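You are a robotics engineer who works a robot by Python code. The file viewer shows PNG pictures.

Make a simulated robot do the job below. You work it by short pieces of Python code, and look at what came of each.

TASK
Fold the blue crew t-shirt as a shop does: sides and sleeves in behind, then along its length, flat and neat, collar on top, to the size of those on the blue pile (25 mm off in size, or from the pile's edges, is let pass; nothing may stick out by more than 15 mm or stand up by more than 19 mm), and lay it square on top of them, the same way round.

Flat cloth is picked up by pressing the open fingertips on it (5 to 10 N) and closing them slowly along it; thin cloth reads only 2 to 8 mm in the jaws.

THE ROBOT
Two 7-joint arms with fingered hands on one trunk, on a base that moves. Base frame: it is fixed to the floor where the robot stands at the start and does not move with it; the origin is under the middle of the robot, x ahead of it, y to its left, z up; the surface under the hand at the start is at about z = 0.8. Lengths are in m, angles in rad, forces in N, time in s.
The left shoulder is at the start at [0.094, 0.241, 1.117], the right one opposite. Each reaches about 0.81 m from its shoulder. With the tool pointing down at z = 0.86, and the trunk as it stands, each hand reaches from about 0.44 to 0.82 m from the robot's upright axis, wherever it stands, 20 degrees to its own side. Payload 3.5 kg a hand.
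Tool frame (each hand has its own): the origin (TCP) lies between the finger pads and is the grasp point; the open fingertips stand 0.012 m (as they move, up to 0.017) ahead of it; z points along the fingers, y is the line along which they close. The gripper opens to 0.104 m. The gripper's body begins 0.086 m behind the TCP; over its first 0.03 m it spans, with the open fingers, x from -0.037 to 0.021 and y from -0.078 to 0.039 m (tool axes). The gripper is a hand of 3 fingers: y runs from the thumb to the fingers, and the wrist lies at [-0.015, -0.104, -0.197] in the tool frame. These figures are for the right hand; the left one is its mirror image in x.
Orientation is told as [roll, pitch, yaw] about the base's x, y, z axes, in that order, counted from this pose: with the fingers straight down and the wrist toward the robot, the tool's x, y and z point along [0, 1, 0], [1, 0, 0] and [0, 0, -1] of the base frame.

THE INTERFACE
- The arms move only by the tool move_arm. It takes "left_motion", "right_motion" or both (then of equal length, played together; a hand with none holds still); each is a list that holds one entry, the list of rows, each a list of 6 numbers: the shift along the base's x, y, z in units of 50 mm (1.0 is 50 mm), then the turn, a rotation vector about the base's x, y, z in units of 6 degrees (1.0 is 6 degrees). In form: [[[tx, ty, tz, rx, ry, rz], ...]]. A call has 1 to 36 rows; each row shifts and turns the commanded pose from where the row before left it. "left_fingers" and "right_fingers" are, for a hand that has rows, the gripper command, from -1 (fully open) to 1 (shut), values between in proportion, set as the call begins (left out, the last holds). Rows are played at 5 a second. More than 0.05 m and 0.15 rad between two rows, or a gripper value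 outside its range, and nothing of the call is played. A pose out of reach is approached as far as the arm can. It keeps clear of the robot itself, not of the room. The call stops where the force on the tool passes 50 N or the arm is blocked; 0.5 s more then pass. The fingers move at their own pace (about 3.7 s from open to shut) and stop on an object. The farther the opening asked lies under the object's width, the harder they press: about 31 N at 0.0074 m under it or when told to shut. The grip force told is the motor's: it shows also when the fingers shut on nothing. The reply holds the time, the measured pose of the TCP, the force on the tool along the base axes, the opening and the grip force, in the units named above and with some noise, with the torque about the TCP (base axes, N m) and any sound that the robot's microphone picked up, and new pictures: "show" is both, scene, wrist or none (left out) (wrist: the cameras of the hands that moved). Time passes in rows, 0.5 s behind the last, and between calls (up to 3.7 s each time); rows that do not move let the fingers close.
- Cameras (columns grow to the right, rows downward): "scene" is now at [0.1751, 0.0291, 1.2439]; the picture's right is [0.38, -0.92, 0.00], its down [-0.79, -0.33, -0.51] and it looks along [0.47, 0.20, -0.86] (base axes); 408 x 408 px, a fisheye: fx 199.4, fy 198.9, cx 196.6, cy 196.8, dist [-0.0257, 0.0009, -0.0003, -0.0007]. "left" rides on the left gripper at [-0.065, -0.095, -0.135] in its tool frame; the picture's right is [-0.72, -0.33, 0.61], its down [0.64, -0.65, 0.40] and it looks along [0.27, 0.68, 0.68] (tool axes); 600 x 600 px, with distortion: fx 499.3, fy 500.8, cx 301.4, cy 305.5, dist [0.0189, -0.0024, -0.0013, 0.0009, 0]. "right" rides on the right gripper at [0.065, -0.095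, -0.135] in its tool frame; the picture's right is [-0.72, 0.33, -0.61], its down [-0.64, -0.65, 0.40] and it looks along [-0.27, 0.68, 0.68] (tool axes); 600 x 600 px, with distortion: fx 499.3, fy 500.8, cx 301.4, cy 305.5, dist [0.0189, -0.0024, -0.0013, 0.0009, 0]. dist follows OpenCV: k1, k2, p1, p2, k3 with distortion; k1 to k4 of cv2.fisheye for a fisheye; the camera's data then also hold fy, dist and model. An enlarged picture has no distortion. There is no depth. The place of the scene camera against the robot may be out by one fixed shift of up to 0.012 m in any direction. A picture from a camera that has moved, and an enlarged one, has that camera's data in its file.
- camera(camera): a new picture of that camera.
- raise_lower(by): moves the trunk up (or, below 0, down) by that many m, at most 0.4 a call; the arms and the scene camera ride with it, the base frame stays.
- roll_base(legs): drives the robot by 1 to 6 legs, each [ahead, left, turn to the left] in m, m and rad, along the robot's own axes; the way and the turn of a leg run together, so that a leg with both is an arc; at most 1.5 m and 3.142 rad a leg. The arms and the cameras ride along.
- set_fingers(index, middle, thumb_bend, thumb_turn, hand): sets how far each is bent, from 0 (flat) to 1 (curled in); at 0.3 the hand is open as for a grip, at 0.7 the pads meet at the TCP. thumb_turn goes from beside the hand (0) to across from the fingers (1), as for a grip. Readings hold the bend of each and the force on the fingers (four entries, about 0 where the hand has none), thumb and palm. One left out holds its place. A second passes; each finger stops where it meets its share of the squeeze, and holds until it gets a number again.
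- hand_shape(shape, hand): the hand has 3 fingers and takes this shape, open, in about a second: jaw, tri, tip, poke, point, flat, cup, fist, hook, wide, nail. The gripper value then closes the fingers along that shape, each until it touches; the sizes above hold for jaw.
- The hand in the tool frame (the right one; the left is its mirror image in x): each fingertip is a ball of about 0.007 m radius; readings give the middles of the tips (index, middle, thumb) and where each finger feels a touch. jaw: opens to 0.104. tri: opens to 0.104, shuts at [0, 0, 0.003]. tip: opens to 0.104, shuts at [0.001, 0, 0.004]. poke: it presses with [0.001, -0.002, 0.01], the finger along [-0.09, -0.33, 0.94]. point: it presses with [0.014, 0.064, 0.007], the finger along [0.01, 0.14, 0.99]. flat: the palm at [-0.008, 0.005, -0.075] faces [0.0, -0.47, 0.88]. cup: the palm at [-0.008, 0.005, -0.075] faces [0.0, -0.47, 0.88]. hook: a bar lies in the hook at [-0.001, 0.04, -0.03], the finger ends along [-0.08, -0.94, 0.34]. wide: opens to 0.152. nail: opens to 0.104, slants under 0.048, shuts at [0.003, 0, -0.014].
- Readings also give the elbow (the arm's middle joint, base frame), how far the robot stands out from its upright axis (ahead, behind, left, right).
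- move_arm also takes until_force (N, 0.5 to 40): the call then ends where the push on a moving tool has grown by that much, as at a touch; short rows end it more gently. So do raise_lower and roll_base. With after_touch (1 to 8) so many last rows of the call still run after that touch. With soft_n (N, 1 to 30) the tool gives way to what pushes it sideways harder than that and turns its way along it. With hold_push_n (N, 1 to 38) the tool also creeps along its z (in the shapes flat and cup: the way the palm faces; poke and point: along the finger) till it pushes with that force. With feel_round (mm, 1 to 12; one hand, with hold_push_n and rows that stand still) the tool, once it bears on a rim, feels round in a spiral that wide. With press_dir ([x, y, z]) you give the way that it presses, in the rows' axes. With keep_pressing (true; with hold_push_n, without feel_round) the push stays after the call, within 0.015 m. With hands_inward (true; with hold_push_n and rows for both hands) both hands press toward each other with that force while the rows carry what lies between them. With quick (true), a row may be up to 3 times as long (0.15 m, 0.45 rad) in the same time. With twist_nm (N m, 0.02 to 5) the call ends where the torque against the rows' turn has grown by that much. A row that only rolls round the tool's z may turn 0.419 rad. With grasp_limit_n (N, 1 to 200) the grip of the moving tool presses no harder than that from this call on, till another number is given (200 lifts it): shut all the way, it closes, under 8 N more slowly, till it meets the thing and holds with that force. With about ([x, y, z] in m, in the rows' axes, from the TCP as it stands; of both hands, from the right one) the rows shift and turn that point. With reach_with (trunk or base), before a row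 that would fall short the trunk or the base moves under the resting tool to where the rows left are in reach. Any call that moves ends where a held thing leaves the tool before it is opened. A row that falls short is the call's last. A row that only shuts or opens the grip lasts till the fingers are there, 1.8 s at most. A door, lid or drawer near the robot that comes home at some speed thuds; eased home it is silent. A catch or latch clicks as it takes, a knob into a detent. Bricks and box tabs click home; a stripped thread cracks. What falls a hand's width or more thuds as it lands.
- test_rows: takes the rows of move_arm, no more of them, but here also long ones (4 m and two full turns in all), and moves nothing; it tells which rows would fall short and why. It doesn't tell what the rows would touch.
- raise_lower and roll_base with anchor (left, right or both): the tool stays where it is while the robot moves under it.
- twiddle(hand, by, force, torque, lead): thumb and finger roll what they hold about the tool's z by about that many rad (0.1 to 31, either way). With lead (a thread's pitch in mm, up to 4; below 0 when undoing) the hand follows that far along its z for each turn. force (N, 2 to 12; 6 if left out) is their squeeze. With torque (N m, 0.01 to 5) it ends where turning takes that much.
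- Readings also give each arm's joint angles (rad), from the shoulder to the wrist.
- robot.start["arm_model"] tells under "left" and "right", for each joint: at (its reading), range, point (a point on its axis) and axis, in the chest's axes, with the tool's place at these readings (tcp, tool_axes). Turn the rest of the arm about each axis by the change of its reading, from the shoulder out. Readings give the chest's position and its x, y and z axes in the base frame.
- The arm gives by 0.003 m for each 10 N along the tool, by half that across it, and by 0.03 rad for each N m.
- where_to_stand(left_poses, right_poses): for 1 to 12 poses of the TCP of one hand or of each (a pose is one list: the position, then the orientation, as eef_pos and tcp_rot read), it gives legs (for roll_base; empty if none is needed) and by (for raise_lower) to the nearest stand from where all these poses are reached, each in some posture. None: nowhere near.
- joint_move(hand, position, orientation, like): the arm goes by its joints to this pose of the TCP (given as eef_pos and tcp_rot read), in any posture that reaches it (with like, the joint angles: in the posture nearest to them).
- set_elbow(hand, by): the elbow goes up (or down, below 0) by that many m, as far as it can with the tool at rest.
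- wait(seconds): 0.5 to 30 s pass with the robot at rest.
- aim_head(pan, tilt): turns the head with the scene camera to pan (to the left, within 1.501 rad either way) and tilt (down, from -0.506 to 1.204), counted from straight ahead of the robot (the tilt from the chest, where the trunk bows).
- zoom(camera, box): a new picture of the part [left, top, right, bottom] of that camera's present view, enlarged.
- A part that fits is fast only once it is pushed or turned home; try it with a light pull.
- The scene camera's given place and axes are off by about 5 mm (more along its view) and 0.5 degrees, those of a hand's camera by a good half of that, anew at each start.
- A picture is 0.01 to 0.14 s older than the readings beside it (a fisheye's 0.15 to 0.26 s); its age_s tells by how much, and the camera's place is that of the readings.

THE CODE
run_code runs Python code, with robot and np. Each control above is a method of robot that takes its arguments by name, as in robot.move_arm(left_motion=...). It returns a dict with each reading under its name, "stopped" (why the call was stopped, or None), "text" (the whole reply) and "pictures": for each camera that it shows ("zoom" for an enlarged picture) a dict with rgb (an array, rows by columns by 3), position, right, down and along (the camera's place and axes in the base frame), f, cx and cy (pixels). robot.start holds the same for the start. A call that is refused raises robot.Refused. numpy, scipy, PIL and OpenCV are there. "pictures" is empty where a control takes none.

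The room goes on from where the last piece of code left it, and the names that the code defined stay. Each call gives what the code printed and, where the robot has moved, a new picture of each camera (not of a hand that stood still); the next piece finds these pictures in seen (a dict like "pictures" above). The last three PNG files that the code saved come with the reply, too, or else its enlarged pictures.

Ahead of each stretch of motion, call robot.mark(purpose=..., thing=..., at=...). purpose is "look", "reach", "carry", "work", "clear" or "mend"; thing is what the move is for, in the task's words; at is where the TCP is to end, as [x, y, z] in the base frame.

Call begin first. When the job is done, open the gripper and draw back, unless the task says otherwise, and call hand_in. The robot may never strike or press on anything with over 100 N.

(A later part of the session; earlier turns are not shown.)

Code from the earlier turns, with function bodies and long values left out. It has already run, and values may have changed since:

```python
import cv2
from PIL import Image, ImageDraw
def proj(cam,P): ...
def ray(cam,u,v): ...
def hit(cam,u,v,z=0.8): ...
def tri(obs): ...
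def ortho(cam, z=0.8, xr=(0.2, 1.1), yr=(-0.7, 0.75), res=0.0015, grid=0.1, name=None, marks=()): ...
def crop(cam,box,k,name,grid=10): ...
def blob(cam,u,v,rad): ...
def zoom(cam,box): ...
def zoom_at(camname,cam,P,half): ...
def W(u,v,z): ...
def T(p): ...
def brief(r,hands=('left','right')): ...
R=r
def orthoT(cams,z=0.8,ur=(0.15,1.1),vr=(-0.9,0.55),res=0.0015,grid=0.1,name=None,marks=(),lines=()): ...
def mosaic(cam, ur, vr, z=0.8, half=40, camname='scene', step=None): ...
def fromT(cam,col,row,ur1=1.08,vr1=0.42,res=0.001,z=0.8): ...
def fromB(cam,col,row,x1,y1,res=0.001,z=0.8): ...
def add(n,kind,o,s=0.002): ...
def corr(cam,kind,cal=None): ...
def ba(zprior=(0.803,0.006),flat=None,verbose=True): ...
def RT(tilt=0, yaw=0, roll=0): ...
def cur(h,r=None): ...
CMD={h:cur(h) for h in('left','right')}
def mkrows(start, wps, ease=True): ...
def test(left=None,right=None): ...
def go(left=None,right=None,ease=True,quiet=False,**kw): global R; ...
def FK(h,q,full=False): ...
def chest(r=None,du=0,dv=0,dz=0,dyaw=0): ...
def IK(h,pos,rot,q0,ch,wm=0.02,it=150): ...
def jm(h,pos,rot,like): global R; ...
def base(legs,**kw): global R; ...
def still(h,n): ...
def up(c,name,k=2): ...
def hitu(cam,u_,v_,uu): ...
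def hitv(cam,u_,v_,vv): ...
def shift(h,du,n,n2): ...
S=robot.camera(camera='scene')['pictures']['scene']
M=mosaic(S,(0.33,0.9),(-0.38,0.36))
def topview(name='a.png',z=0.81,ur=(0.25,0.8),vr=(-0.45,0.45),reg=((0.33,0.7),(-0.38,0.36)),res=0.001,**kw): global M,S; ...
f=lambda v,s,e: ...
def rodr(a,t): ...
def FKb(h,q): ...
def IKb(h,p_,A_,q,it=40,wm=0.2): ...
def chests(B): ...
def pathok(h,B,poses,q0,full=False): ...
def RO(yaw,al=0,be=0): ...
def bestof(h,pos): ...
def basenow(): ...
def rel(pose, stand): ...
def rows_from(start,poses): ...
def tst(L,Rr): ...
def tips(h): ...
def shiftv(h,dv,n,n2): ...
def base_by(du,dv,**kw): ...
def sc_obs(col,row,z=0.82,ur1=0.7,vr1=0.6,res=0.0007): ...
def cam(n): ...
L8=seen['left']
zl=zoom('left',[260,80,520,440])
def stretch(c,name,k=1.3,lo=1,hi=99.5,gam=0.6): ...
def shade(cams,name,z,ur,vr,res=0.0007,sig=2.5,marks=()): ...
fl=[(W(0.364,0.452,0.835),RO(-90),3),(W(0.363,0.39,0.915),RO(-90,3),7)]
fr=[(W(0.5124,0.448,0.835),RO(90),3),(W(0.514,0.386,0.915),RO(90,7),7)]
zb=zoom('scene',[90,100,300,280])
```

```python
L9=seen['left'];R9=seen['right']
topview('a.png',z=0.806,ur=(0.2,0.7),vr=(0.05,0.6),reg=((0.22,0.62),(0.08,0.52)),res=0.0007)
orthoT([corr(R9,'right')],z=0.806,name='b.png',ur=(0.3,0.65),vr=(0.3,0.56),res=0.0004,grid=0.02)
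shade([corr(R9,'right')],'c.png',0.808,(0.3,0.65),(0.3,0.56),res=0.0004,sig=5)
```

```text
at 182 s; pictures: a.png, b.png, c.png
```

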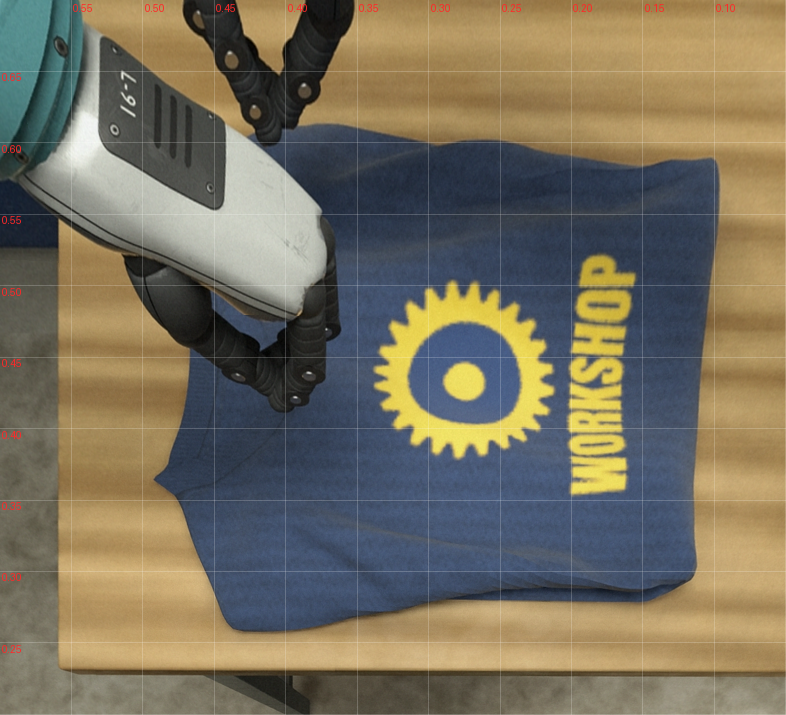

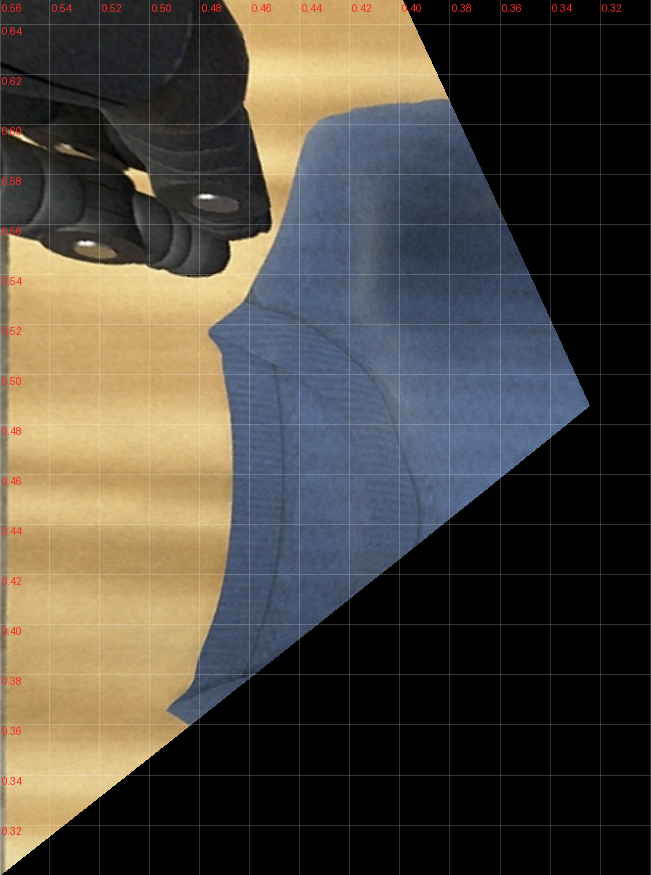

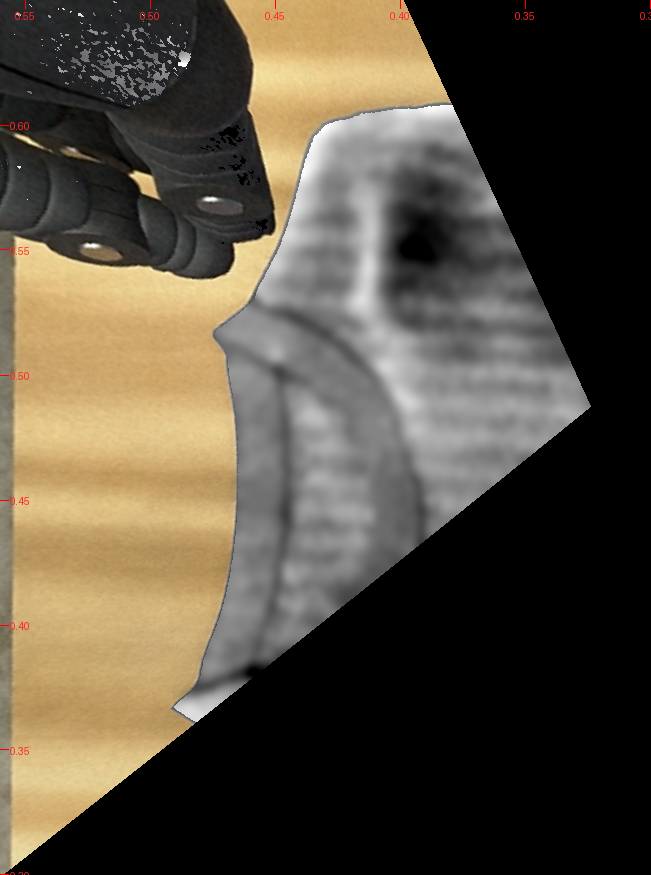

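```python
robot.mark(purpose='mend',thing='blue t-shirt, pinch the neck points',at=list(W(0.366,0.4545,0.814)))
fl=[(W(0.366,0.45,0.865),RO(-90),6),(W(0.366,0.4545,0.826),RO(-90),5)]
fr=[(W(0.503,0.436,0.865),RO(90),6),(W(0.503,0.4395,0.826),RO(90),5)]
test(fl,fr)
go(fl,fr,left_fingers=0.33,right_fingers=0.33)
go(still('left',7),still('right',7),hold_push_n=7)
print(np.round(tips('left'),4),np.round(tips('right'),4))
def squeeze(hands,push=7,n=8,mv=None):
    for k in range(3):
        kw={h+'_fingers':1.0 for h in hands}
        w={h:(mv[h] if (mv and k==0) else still(h,n)) for h in hands}
        go(w.get('left'),w.get('right'),ease=False,hold_push_n=push,**kw)
        if not R['stopped'] and all(R[h+'_grasp_force']>20 for h in hands): break
    for h in hands: print(h,R[h+'_fingertips'])
squeeze(['left','right'])
```

```text
every row is in reach
left fingertips at the last pose, as now bent (base frame): [[0.223, 0.531, 0.822], [0.237, 0.542, 0.822], [0.228, 0.536, 0.827]]
right fingertips at the last pose, as now bent (base frame): [[0.352, 0.564, 0.818], [0.37, 0.568, 0.818], [0.362, 0.559, 0.821]]
t 184.4 stopped None base [-0.1112, 0.2998, 0.284] chest [-0.0406, 0.3238, 1.1219]
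left T [0.367  0.4548 0.825 ] rot [-0.002, 0.002, -1.286] F [0.3, 0.0, 0.5] w 0.0358 gf 0.1 ff [0.0, 0.1, 0.0, 0.1, 0.0, 0.1] elbow [0.236 0.798 1.019] q [1.18, 0.983, -1.218, 2.162, 1.527, -1.044, -0.529]
right T [0.503  0.4391 0.8219] rot [-0.002, 0.002, 1.857] F [0.7, -0.6, 0.3] w 0.0358 gf 0.1 ff [0.0, 0.0, 0.0, 0.0, 0.1, 0.0] elbow [0.368 0.103 1.063] q [1.602, 0.019, -1.646, 1.107, 1.815, -0.867, -0.634]
["left joints allow a turn about the tool's z of: [3.142, -1.047]", "right joints allow a turn about the tool's z of: [0.349, -0.524]"]
t 186.3 stopped None base [-0.1112, 0.2998, 0.284] chest [-0.0414, 0.3233, 1.1221]
left T [0.3672 0.454  0.8134] rot [0.002, 0.0, -1.286] F [-0.8, 1.4, 8.0] w 0.035 gf 0.1 ff [0.1, 0.0, 0.1, 0.0, 0.0, 0.0] elbow [0.235 0.796 1.014] q [1.154, 0.977, -1.229, 2.147, 1.504, -1.023, -0.546]
right T [0.5029 0.4391 0.8147] rot [0.002, 0.005, 1.855] F [1.8, -1.2, 7.4] w 0.0338 gf 0.0 ff [0.0, 0.0, 0.0, 0.1, 0.0, 0.0] elbow [0.367 0.106 1.059] q [1.587, 0.009, -1.644, 1.084, 1.812, -0.869, -0.646]
["left joints allow a turn about the tool's z of: [3.142, -1.745]", "right joints allow a turn about the tool's z of: [0.349, -0.524]"]
[[0.3615 0.4299 0.809 ]
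 [0.3773 0.4302 0.8092]
 [0.3666 0.4794 0.8099]] [[0.4974 0.4637 0.8097]
 [0.5129 0.4634 0.8104]
 [0.5024 0.4135 0.8115]]
t 189.9 stopped None base [-0.1112, 0.2998, 0.284] chest [-0.0413, 0.3234, 1.122]
left T [0.3672 0.454  0.8141] rot [0.002, 0.0, -1.286] F [-0.1, -0.3, 6.8] w 0.0 gf 31.2 ff [0.1, 0.0, 0.0, 0.1, 0.0, 0.0] elbow [0.235 0.797 1.014] q [1.155, 0.977, -1.227, 2.147, 1.506, -1.025, -0.545]
right T [0.5024 0.4399 0.8128] rot [0.002, 0.0, 1.857] F [0.0, 0.0, 6.6] w 0.0 gf 31.3 ff [0.1, 0.1, 0.1, 0.1, 0.0, 0.1] elbow [0.366 0.105 1.057] q [1.58, 0.009, -1.642, 1.084, 1.808, -0.864, -0.649]
["left joints allow a turn about the tool's z of: [3.142, -1.745]", "right joints allow a turn about the tool's z of: [0.349, -0.524]"]
left [[-0.0057, 0.0031, 0.0037], [0.0069, 0.0039, 0.0028], [0.0015, -0.0097, 0.0041]]
right [[0.0047, -0.0032, 0.0019], [-0.0106, -0.0018, 0.0031], [-0.0015, -0.0099, 0.0022]]
at 190 s; pictures: scene, right, left
```

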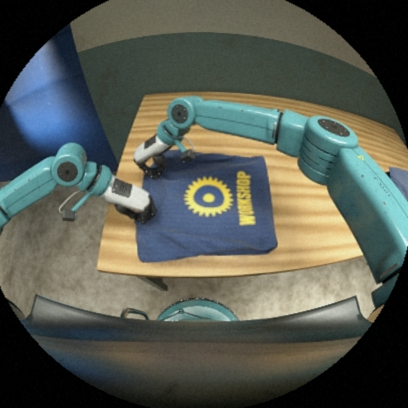

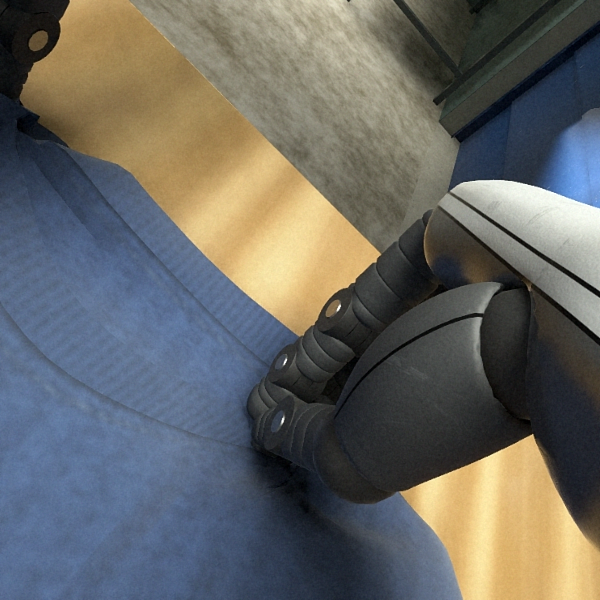

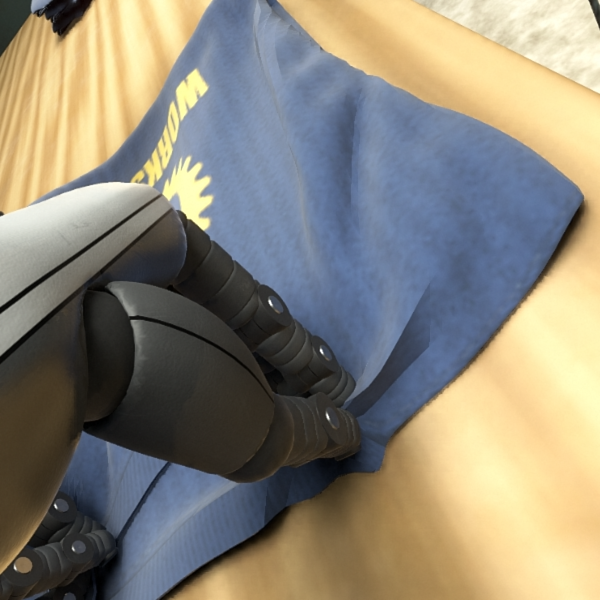

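```python
R9=seen['right'];L9=seen['left']
orthoT([corr(R9,'right')],z=0.805,name='b.png',ur=(0.3,0.65),vr=(0.3,0.56),res=0.0004,grid=0.02,marks=tips('right')+tips('left'))
topview('a.png',z=0.806,ur=(0.3,0.65),vr=(0.3,0.56),reg=((0.3,0.62),(0.3,0.52)),res=0.0004,marks=tips('right')+tips('left'))
```

```text
at 190 s; pictures: b.png, a.png
```

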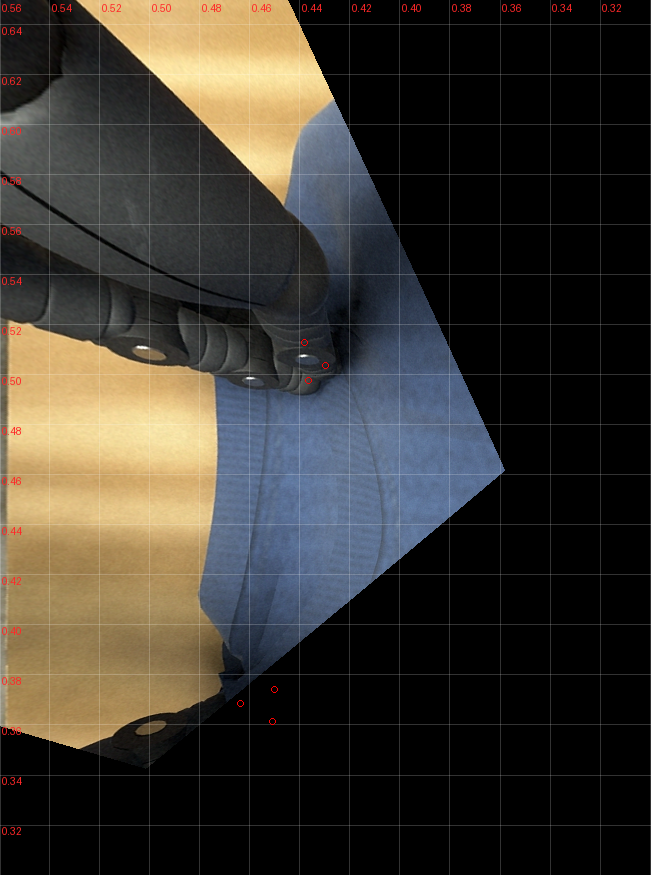

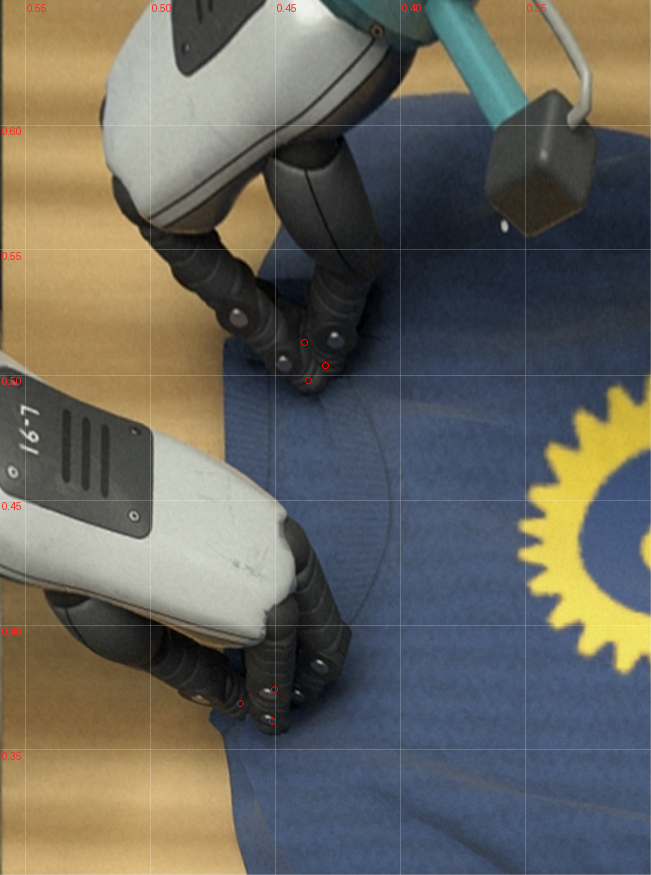

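```python
robot.mark(purpose='mend',thing='blue t-shirt, re-pinch the far neck point',at=list(W(0.504,0.4475,0.814)))
go(None,[(W(0.5024,0.44,0.828),RO(90),3)],quiet=True)
go(None,[(W(0.504,0.4475,0.828),RO(90),4),(W(0.504,0.4475,0.823),RO(90),2)],right_fingers=0.48)
go(None,still('right',7),hold_push_n=8)
print(np.round(tips('right'),4))
orthoT([corr(cam('right'),'right')],z=0.805,name='b.png',ur=(0.4,0.6),vr=(0.36,0.54),res=0.0003,grid=0.02,marks=tips('right'))
```

```text
t 192.5 stopped None base [-0.1112, 0.2998, 0.284] chest [-0.041, 0.3236, 1.122]
right T [0.5043 0.4464 0.8196] rot [0.005, 0.002, 1.857] F [-0.5, -0.3, -0.3] w 0.0268 gf 0.1 ff [0.0, 0.0, 0.0, 0.0, 0.0, 0.0] elbow [0.365 0.113 1.059] q [1.585, -0.016, -1.623, 1.054, 1.808, -0.888, -0.651]
["right joints allow a turn about the tool's z of: [0.349, -0.349]"]
t 194.2 stopped None base [-0.1112, 0.2998, 0.284] chest [-0.0414, 0.3232, 1.1221]
right T [0.5039 0.4466 0.8141] rot [0.0, 0.003, 1.855] F [-0.3, -2.0, 8.6] w 0.0274 gf 0.0 ff [0.0, 0.1, 0.0, 0.0, 0.0, 0.0] elbow [0.365 0.114 1.056] q [1.574, -0.019, -1.627, 1.049, 1.796, -0.88, -0.651]
["right joints allow a turn about the tool's z of: [0.349, -0.349]"]
[[0.4987 0.4675 0.8108]
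 [0.5146 0.4662 0.8097]
 [0.5034 0.4239 0.8112]]
at 194 s; pictures: scene, right, b.png
```

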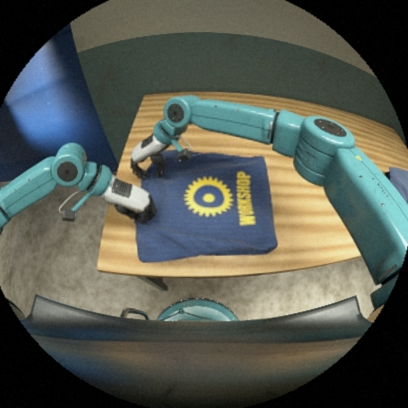

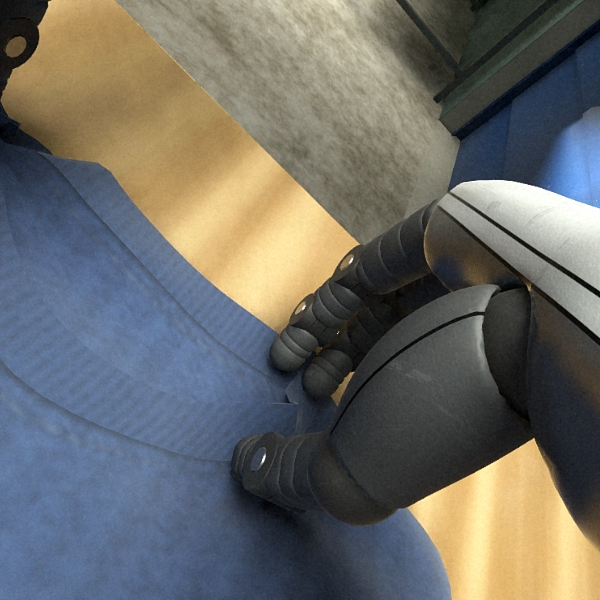

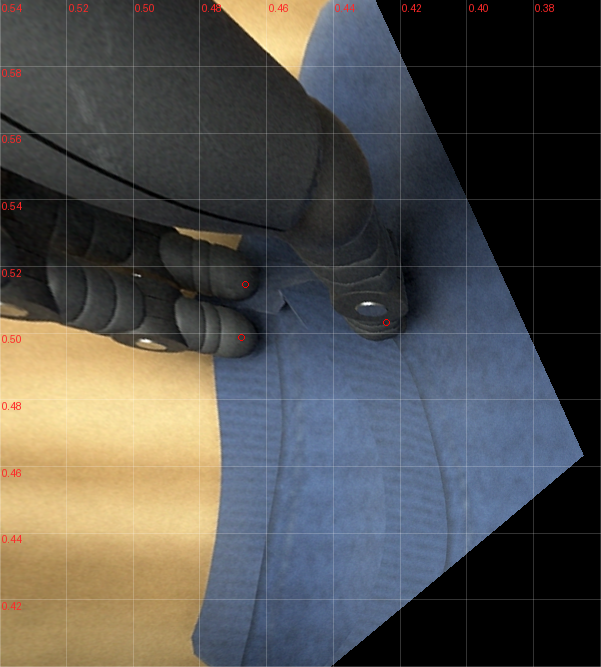

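```python
squeeze(['right'],push=8)
zr=zoom('right',[150,280,420,550]); up(zr,'b.png',1.2)
```

```text
t 197.4 stopped None base [-0.1112, 0.2998, 0.284] chest [-0.0415, 0.3232, 1.122]
right T [0.5045 0.447  0.8129] rot [-0.003, 0.0, 1.855] F [-0.1, -1.5, 7.0] w 0.0 gf 31.1 ff [0.0, 0.0, 0.0, 0.1, 0.0, 0.0] elbow [0.365 0.114 1.054] q [1.569, -0.019, -1.625, 1.047, 1.792, -0.876, -0.656]
["right joints allow a turn about the tool's z of: [0.349, -0.349]"]
right [[0.0056, -0.0049, 0.0009], [-0.0104, -0.0012, 0.0033], [-0.0007, -0.0112, 0.0017]]
at 198 s; pictures: scene, right, b.png
```

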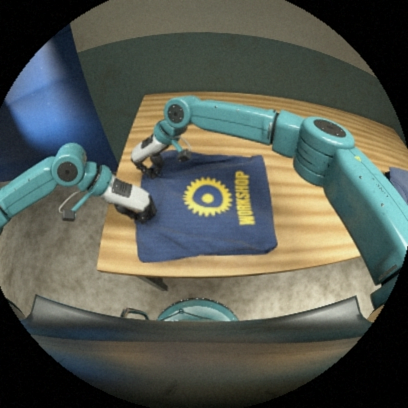

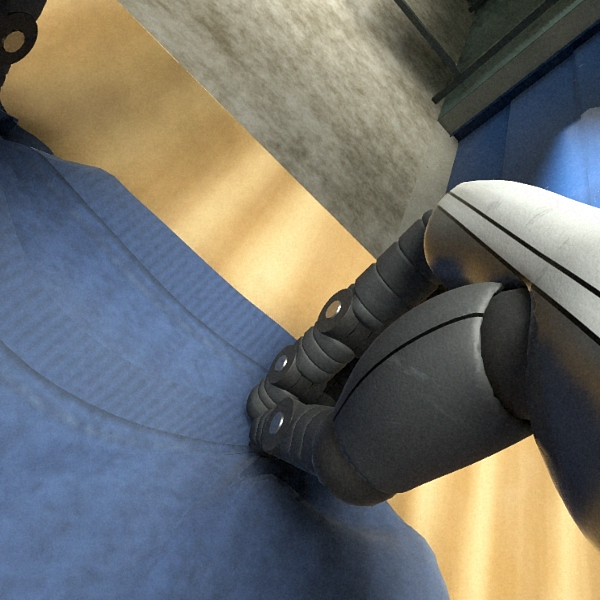

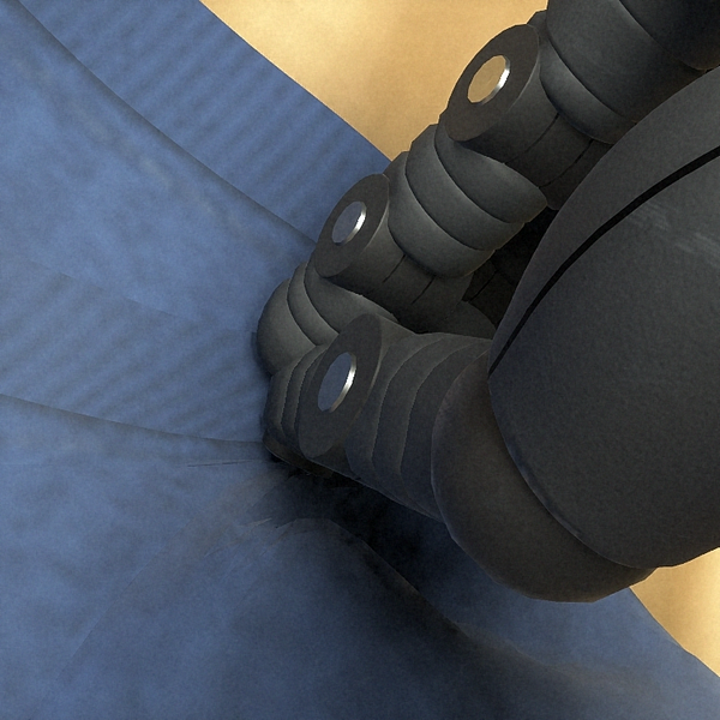

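```python
robot.mark(purpose='mend',thing='blue t-shirt, raise the collar edge',at=list(W(0.367,0.40,0.90)))
fl=[(W(0.367,0.449,0.835),RO(-90),3),(W(0.367,0.405,0.895),RO(-90,2),6)]
fr=[(W(0.5045,0.443,0.835),RO(90),3),(W(0.506,0.405,0.895),RO(90,3),6)]
go(fl,fr)
zb=zoom('scene',[90,100,300,280]); up(zb,'b.png')
```

```text
t 200.1 stopped None base [-0.1112, 0.2998, 0.284] chest [-0.0406, 0.324, 1.1218]
left T [0.3667 0.4059 0.8918] rot [-0.004, 0.035, -1.288] F [0.2, 0.9, -0.6] w 0.0 gf 31.0 ff [0.0, 0.1, 0.0, 0.0, 0.1, 0.0] elbow [0.287 0.76  1.033] q [1.351, 0.801, -1.173, 2.194, 1.536, -1.215, -0.264]
right T [0.5058 0.404  0.8912] rot [0.0, -0.049, 1.852] F [-0.1, -1.0, 0.4] w 0.0 gf 31.3 ff [0.1, 0.0, 0.0, 0.0, 0.0, 0.1] elbow [0.371 0.053 1.091] q [1.688, 0.183, -1.553, 1.295, 1.847, -0.939, -0.581]
["left joints allow a turn about the tool's z of: [3.142, -1.047]", "right joints allow a turn about the tool's z of: [1.222, -0.698]"]
at 200 s; pictures: scene, right, left, b.png
```

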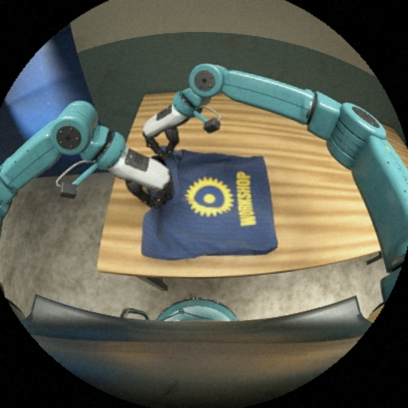

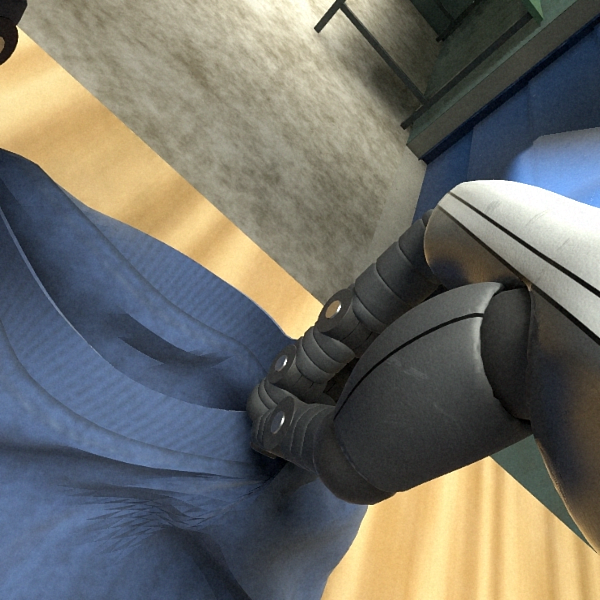

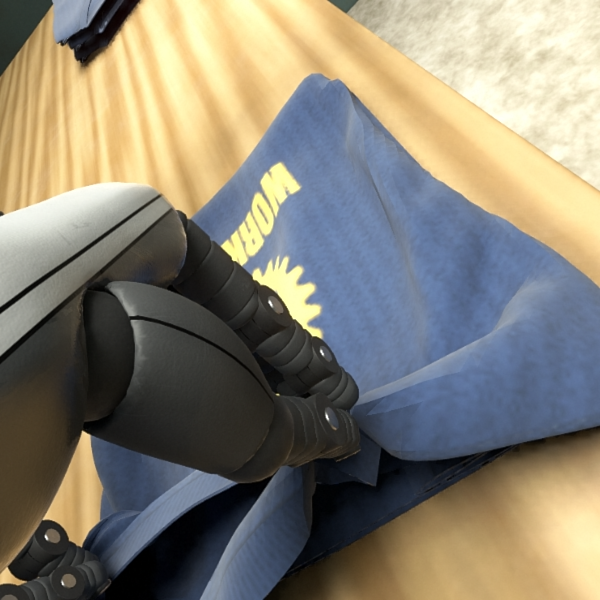

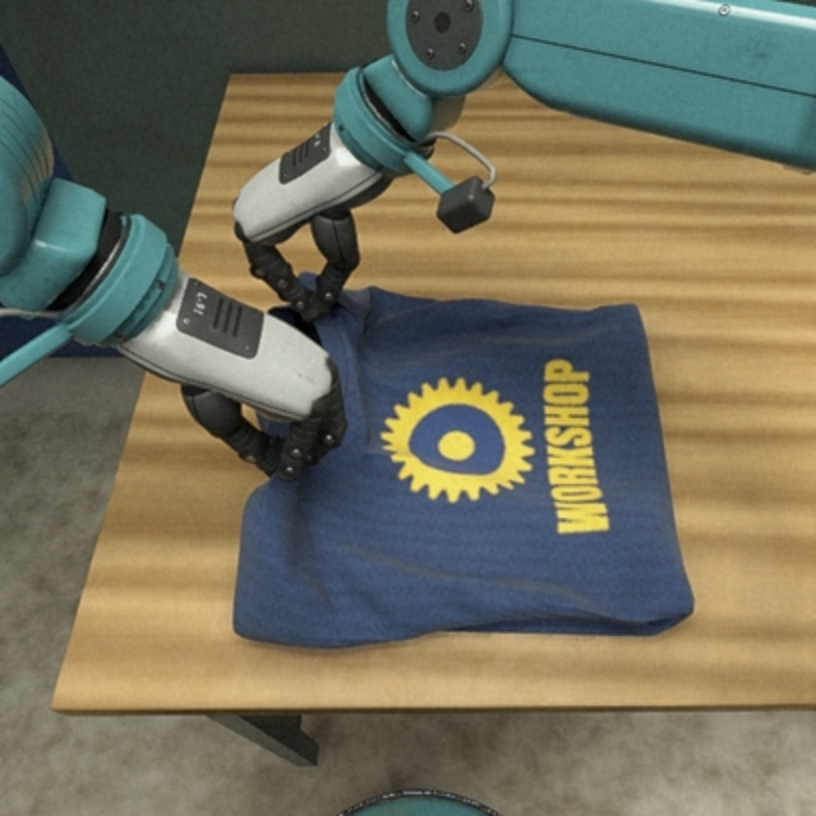

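```python
robot.mark(purpose='mend',thing='blue t-shirt, turn the collar half back',at=list(W(0.367,-0.21,0.835)))
fl=[(W(0.367,0.335,0.975),RO(-90,6),7),(W(0.367,0.265,1.075),RO(-90,10),9)]
fr=[(W(0.508,0.335,0.975),RO(90,9),7),(W(0.509,0.265,1.075),RO(90,14),9)]
test(fl,fr)
go(fl,fr)
zb=zoom('scene',[90,60,320,290]); up(zb,'b.png')
```

```text
every row is in reach
left fingertips at the last pose, as now bent (base frame): [[0.272, 0.355, 1.067], [0.285, 0.357, 1.068], [0.275, 0.368, 1.069]]
right fingertips at the last pose, as now bent (base frame): [[0.41, 0.39, 1.068], [0.424, 0.399, 1.067], [0.418, 0.388, 1.066]]
t 203.9 stopped None base [-0.1112, 0.2998, 0.284] chest [-0.0403, 0.324, 1.121]
left T [0.3667 0.2658 1.0717] rot [-0.005, 0.173, -1.29] F [-0.3, 0.4, -0.5] w 0.0 gf 31.4 ff [0.0, 0.0, 0.0, 0.0, 0.1, 0.0] elbow [0.372 0.585 1.159] q [1.876, 0.164, -1.115, 1.733, 1.733, -1.545, 0.063]
right T [0.509  0.2639 1.0708] rot [0.002, -0.241, 1.855] F [0.0, -1.5, 0.5] w 0.0 gf 30.8 ff [0.0, 0.0, 0.0, 0.0, 0.0, 0.1] elbow [ 0.334 -0.066  1.144] q [1.848, 0.597, -1.276, 1.461, 2.155, -1.215, -0.705]
["left joints allow a turn about the tool's z of: [1.571, -2.618]", "right joints allow a turn about the tool's z of: [1.396, -1.047]"]
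at 204 s; pictures: scene, right, left, b.png
```

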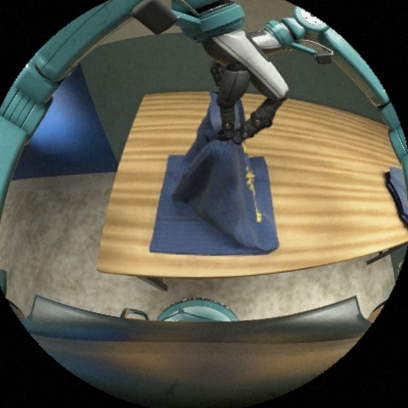

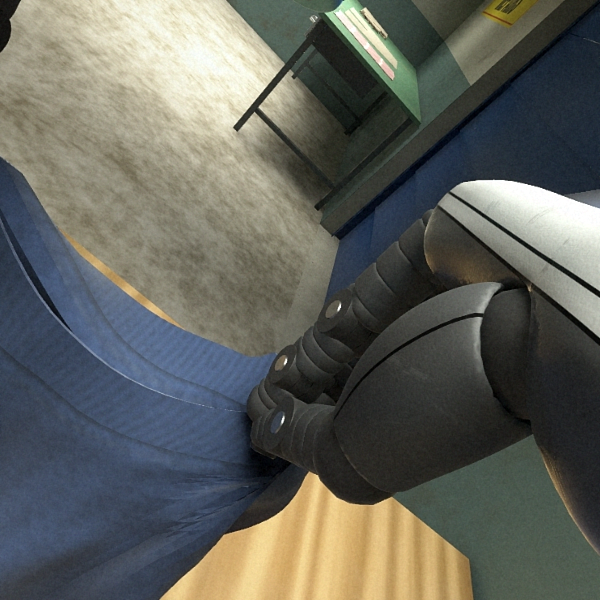

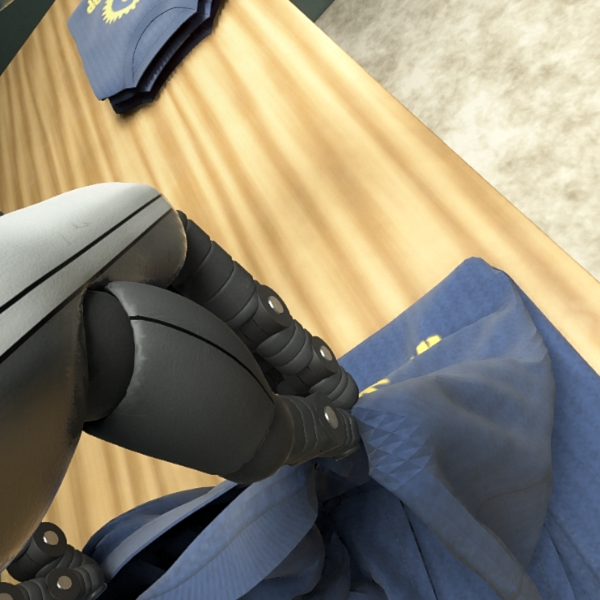

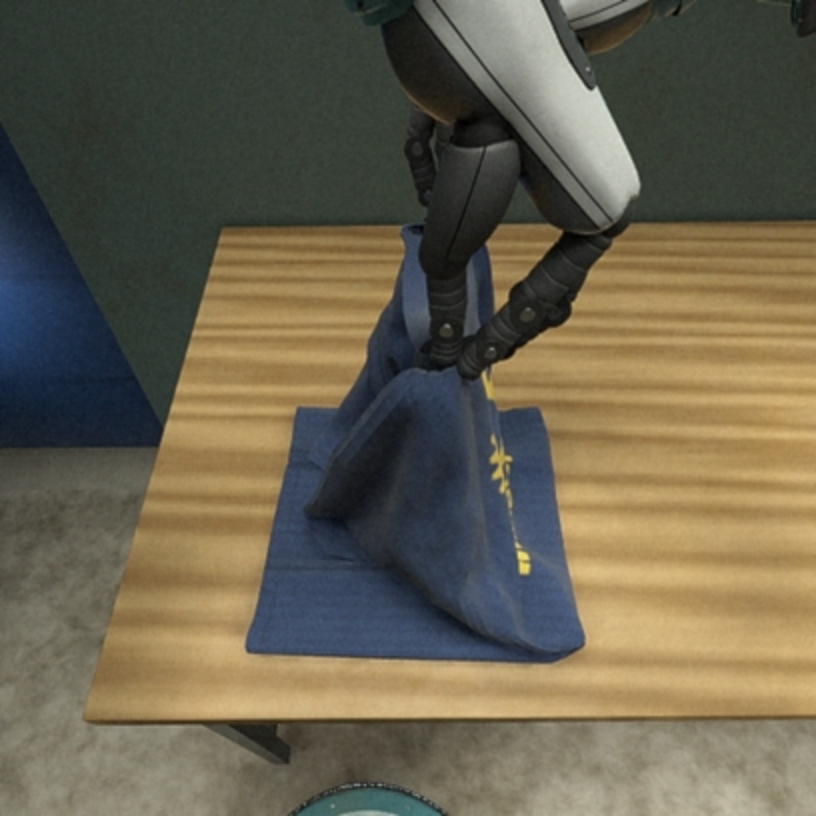

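```python
base_by(0,-0.325,until_force=20)
zb=zoom('scene',[40,60,300,290]); up(zb,'b.png')
```

```text
t 211.8 stopped None base [-0.0188, -0.0146, 0.281] chest [0.0529, 0.0053, 1.121]
left T [ 0.3668 -0.0662  1.0715] rot [-0.005, 0.173, -1.29] F [0.4, 0.3, -0.2] w 0.0 gf 31.2 ff [0.1, 0.0, 0.1, 0.0, 0.0, 0.0] elbow [0.372 0.254 1.159] q [1.876, 0.164, -1.115, 1.735, 1.733, -1.543, 0.063]
right T [ 0.5087 -0.0678  1.0705] rot [0.002, -0.241, 1.855] F [-0.6, -0.6, -0.5] w 0.0 gf 31.0 ff [0.1, 0.0, 0.0, 0.1, 0.0, 0.1] elbow [ 0.334 -0.399  1.144] q [1.848, 0.597, -1.276, 1.463, 2.155, -1.215, -0.703]
at 212 s; pictures: scene, right, left, b.png
```

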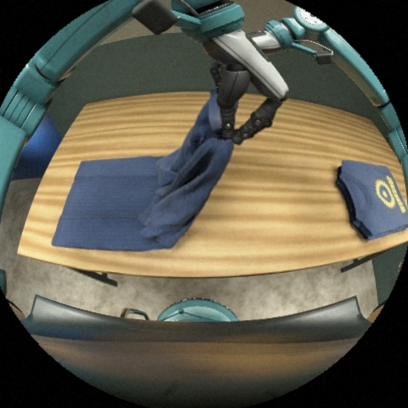

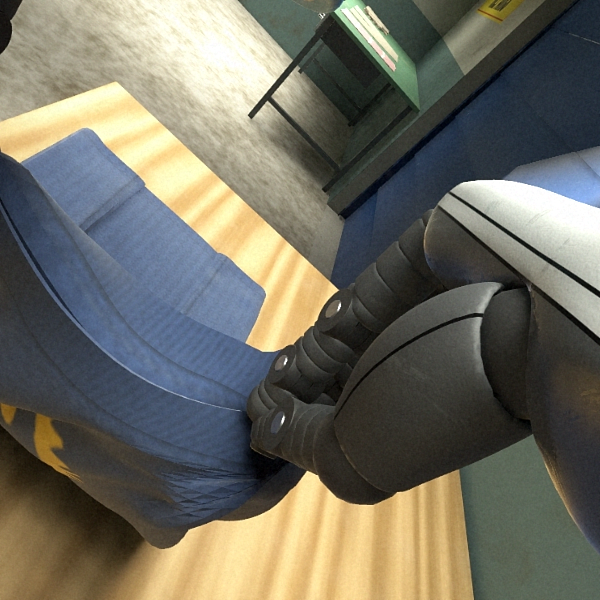

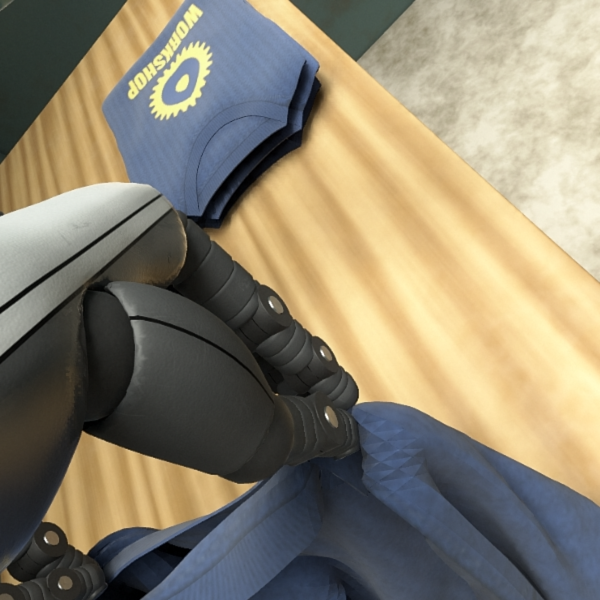

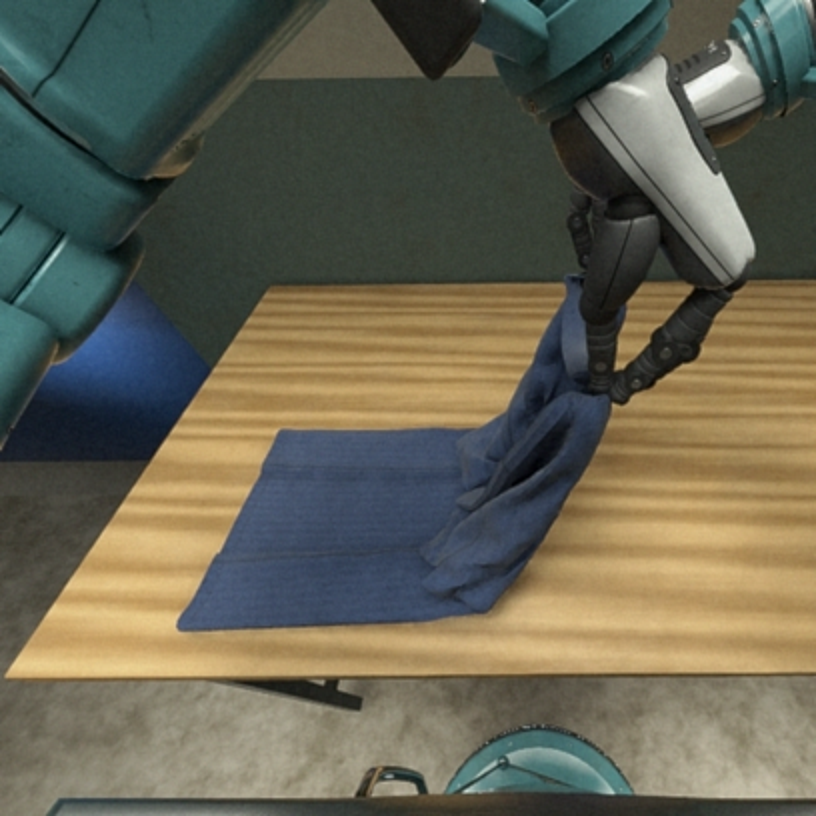

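```python
fl=[(W(0.367,-0.135,0.975),RO(-90,14),7),(W(0.367,-0.19,0.885),RO(-90,17),7),(W(0.367,-0.22,0.834),RO(-90,18),7)]
fr=[(W(0.509,-0.135,0.975),RO(90,18),7),(W(0.509,-0.19,0.885),RO(90,21),7),(W(0.509,-0.22,0.834),RO(90,22),7)]
t=robot.test_rows(left_motion=[mkrows(CMD['left'],fl)],right_motion=[mkrows(CMD['right'],fr)]); print(t['text'])
if 'every row' in t['text']:
    go(fl,fr)
    zb=zoom('scene',[40,100,320,280]); up(zb,'b.png')
```

```text
every row is in reach
left fingertips at the last pose, as now bent (base frame): [[0.408, -0.11, 0.83], [0.421, -0.108, 0.83], [0.412, -0.098, 0.833]]
right fingertips at the last pose, as now bent (base frame): [[0.547, -0.073, 0.831], [0.56, -0.065, 0.831], [0.554, -0.076, 0.828]]
t 216.4 stopped None base [-0.0188, -0.0145, 0.281] chest [0.0524, 0.0057, 1.122]
left T [ 0.367  -0.2198  0.8345] rot [0.002, 0.309, -1.285] F [-0.3, 0.2, -0.6] w 0.0 gf 31.6 ff [0.1, 0.0, 0.0, 0.0, 0.0, 0.0] elbow [0.341 0.096 1.074] q [1.62, -0.363, -1.623, 1.148, 1.45, -1.176, -0.051]
right T [ 0.5088 -0.2195  0.8338] rot [0.0, -0.38, 1.854] F [-0.5, -0.4, 0.6] w 0.0 gf 31.6 ff [0.1, 0.0, 0.1, 0.0, 0.0, 0.0] elbow [ 0.258 -0.467  1.023] q [1.265, 0.885, -1.216, 1.312, 2.313, -1.175, -1.484]
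["left joints allow a turn about the tool's z of: [0.175, -0.698]", "right joints allow a turn about the tool's z of: [0.873, -1.92]"]
at 216 s; pictures: scene, right, left, b.png
```

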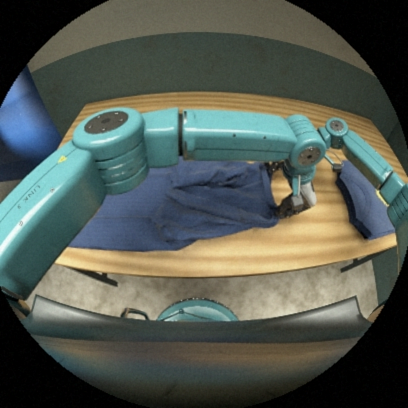

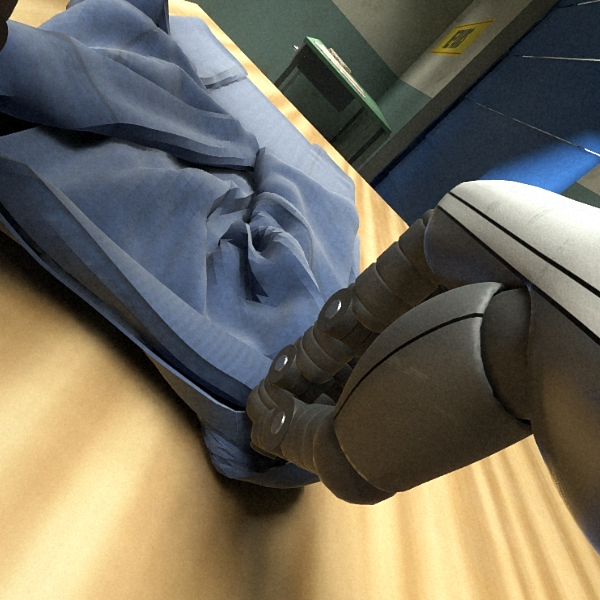

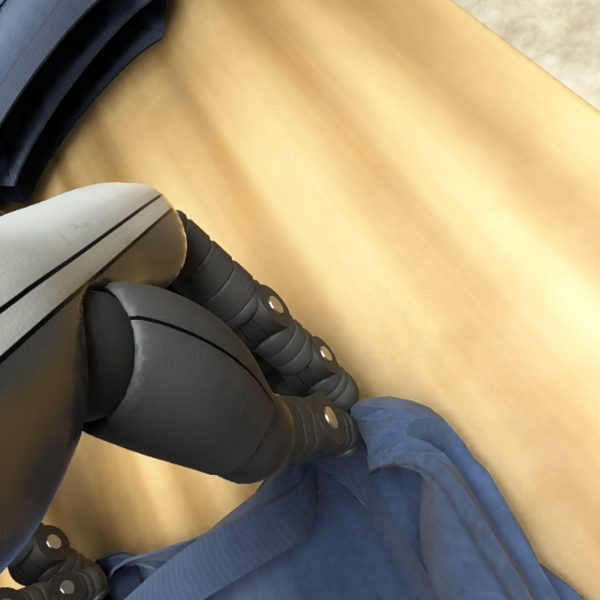

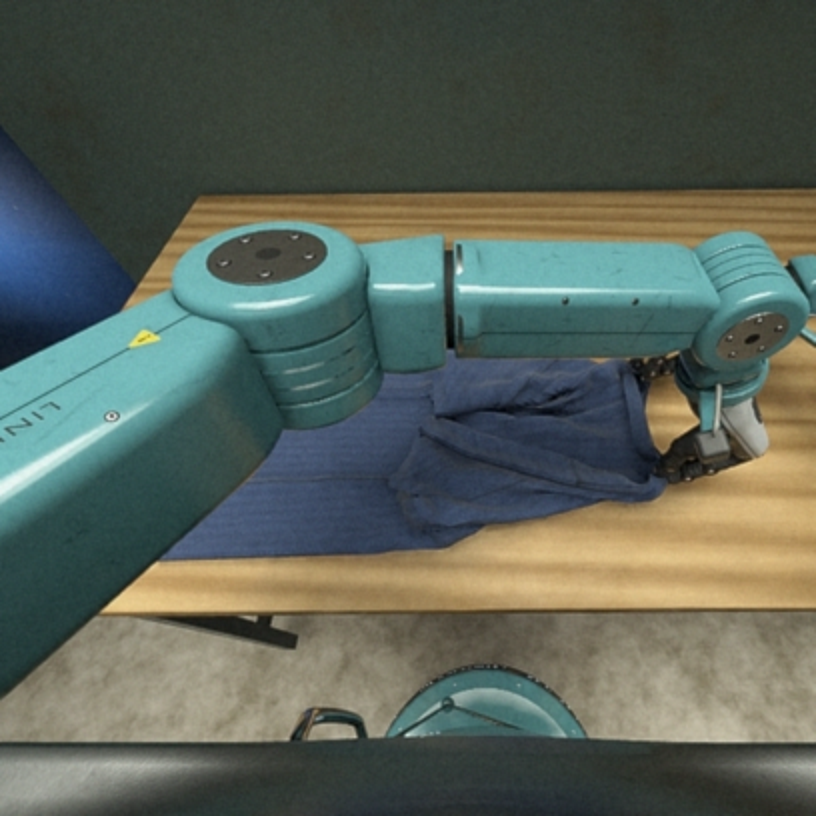

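```python
robot.mark(purpose='clear',thing='blue t-shirt, neck points',at=list(W(0.367,-0.24,0.93)))
fl=[(W(0.367,-0.22,0.836),RO(-90,18),7),(W(0.367,-0.224,0.865),RO(-90,12),4),(W(0.38,-0.19,0.95),RO(-85,0),6)]
fr=[(W(0.509,-0.22,0.836),RO(90,22),7),(W(0.511,-0.238,0.865),RO(90,18),4),(W(0.52,-0.26,0.95),RO(80,5),6)]
test(fl,fr)
go(fl,fr,left_fingers=0.2,right_fingers=0.2)
```

```text
every row is in reach
left fingertips at the last pose, as now bent (base frame): [[0.413, -0.079, 0.946], [0.426, -0.076, 0.947], [0.416, -0.065, 0.946]]
right fingertips at the last pose, as now bent (base frame): [[0.568, -0.109, 0.949], [0.582, -0.103, 0.947], [0.574, -0.113, 0.947]]
t 221.1 stopped None base [-0.0188, -0.0145, 0.281] chest [0.0533, 0.006, 1.1198]
left T [ 0.38   -0.1896  0.95  ] rot [-0.002, -0.003, -1.196] F [0.3, 0.0, -0.3] w 0.0413 gf 0.2 ff [0.0, 0.0, 0.0, 0.1, 0.0, 0.1] elbow [0.374 0.196 1.127] q [1.81, -0.017, -1.499, 1.607, 1.494, -0.998, 0.182]
right T [ 0.52   -0.2594  0.9504] rot [0.016, -0.082, 1.681] F [0.2, -0.8, -0.5] w 0.0403 gf 0.2 ff [0.1, 0.1, 0.0, 0.0, 0.0, 0.0] elbow [ 0.26  -0.486  1.097] q [1.642, 0.977, -1.295, 1.492, 2.068, -1.286, -0.941]
["left joints allow a turn about the tool's z of: [1.047, -1.571]", "right joints allow a turn about the tool's z of: [4.014, -2.094]"]
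at 221 s; pictures: scene, right, left
```

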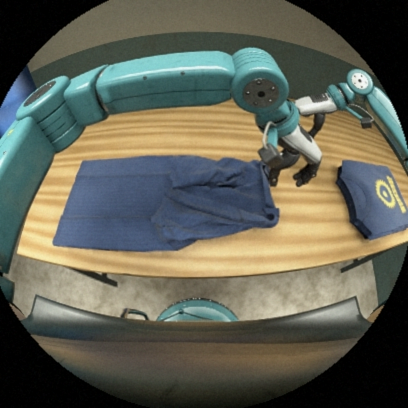

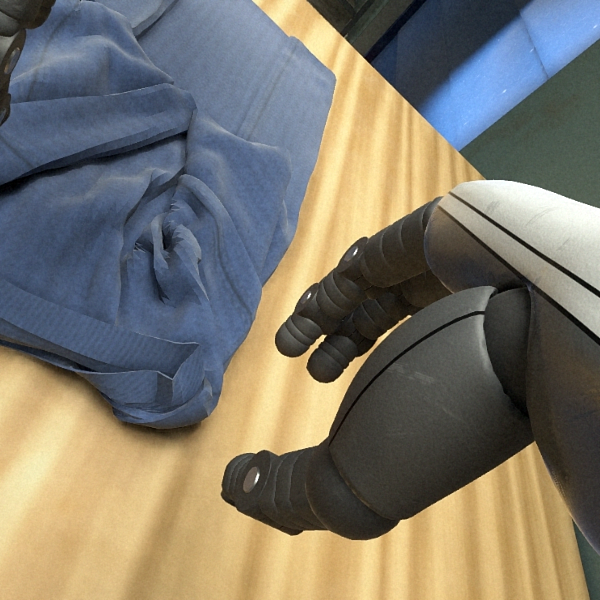

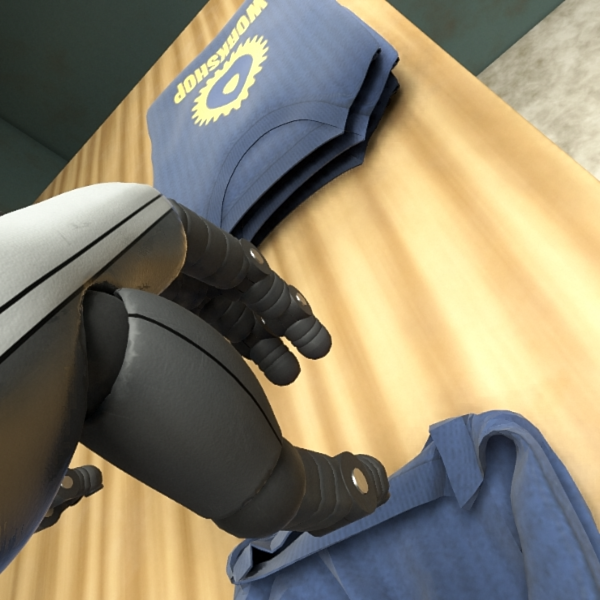

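```python
R10=seen['right'];L10=seen['left']
topview('a.png',z=0.815,ur=(0.2,0.7),vr=(-0.35,0.5),reg=((0.24,0.62),(-0.27,0.46)),res=0.0008)
S10=[S]+M
im=orthoT([corr(c,'scene') for c in S10],z=0.82,ur=(0.25,0.65),vr=(-0.3,0.2),res=0.0005,name='b.png',grid=0.05)
I=np.array(Image.open('b.png')).astype(float); Image.fromarray((np.clip((I-15)/130,0,1)**0.9*255).astype(np.uint8)).save('b.png')
zr=zoom('right',[0,20,340,440]); up(zr,'c.png',1.5)
```

```text
at 221 s; pictures: a.png, b.png, c.png
```

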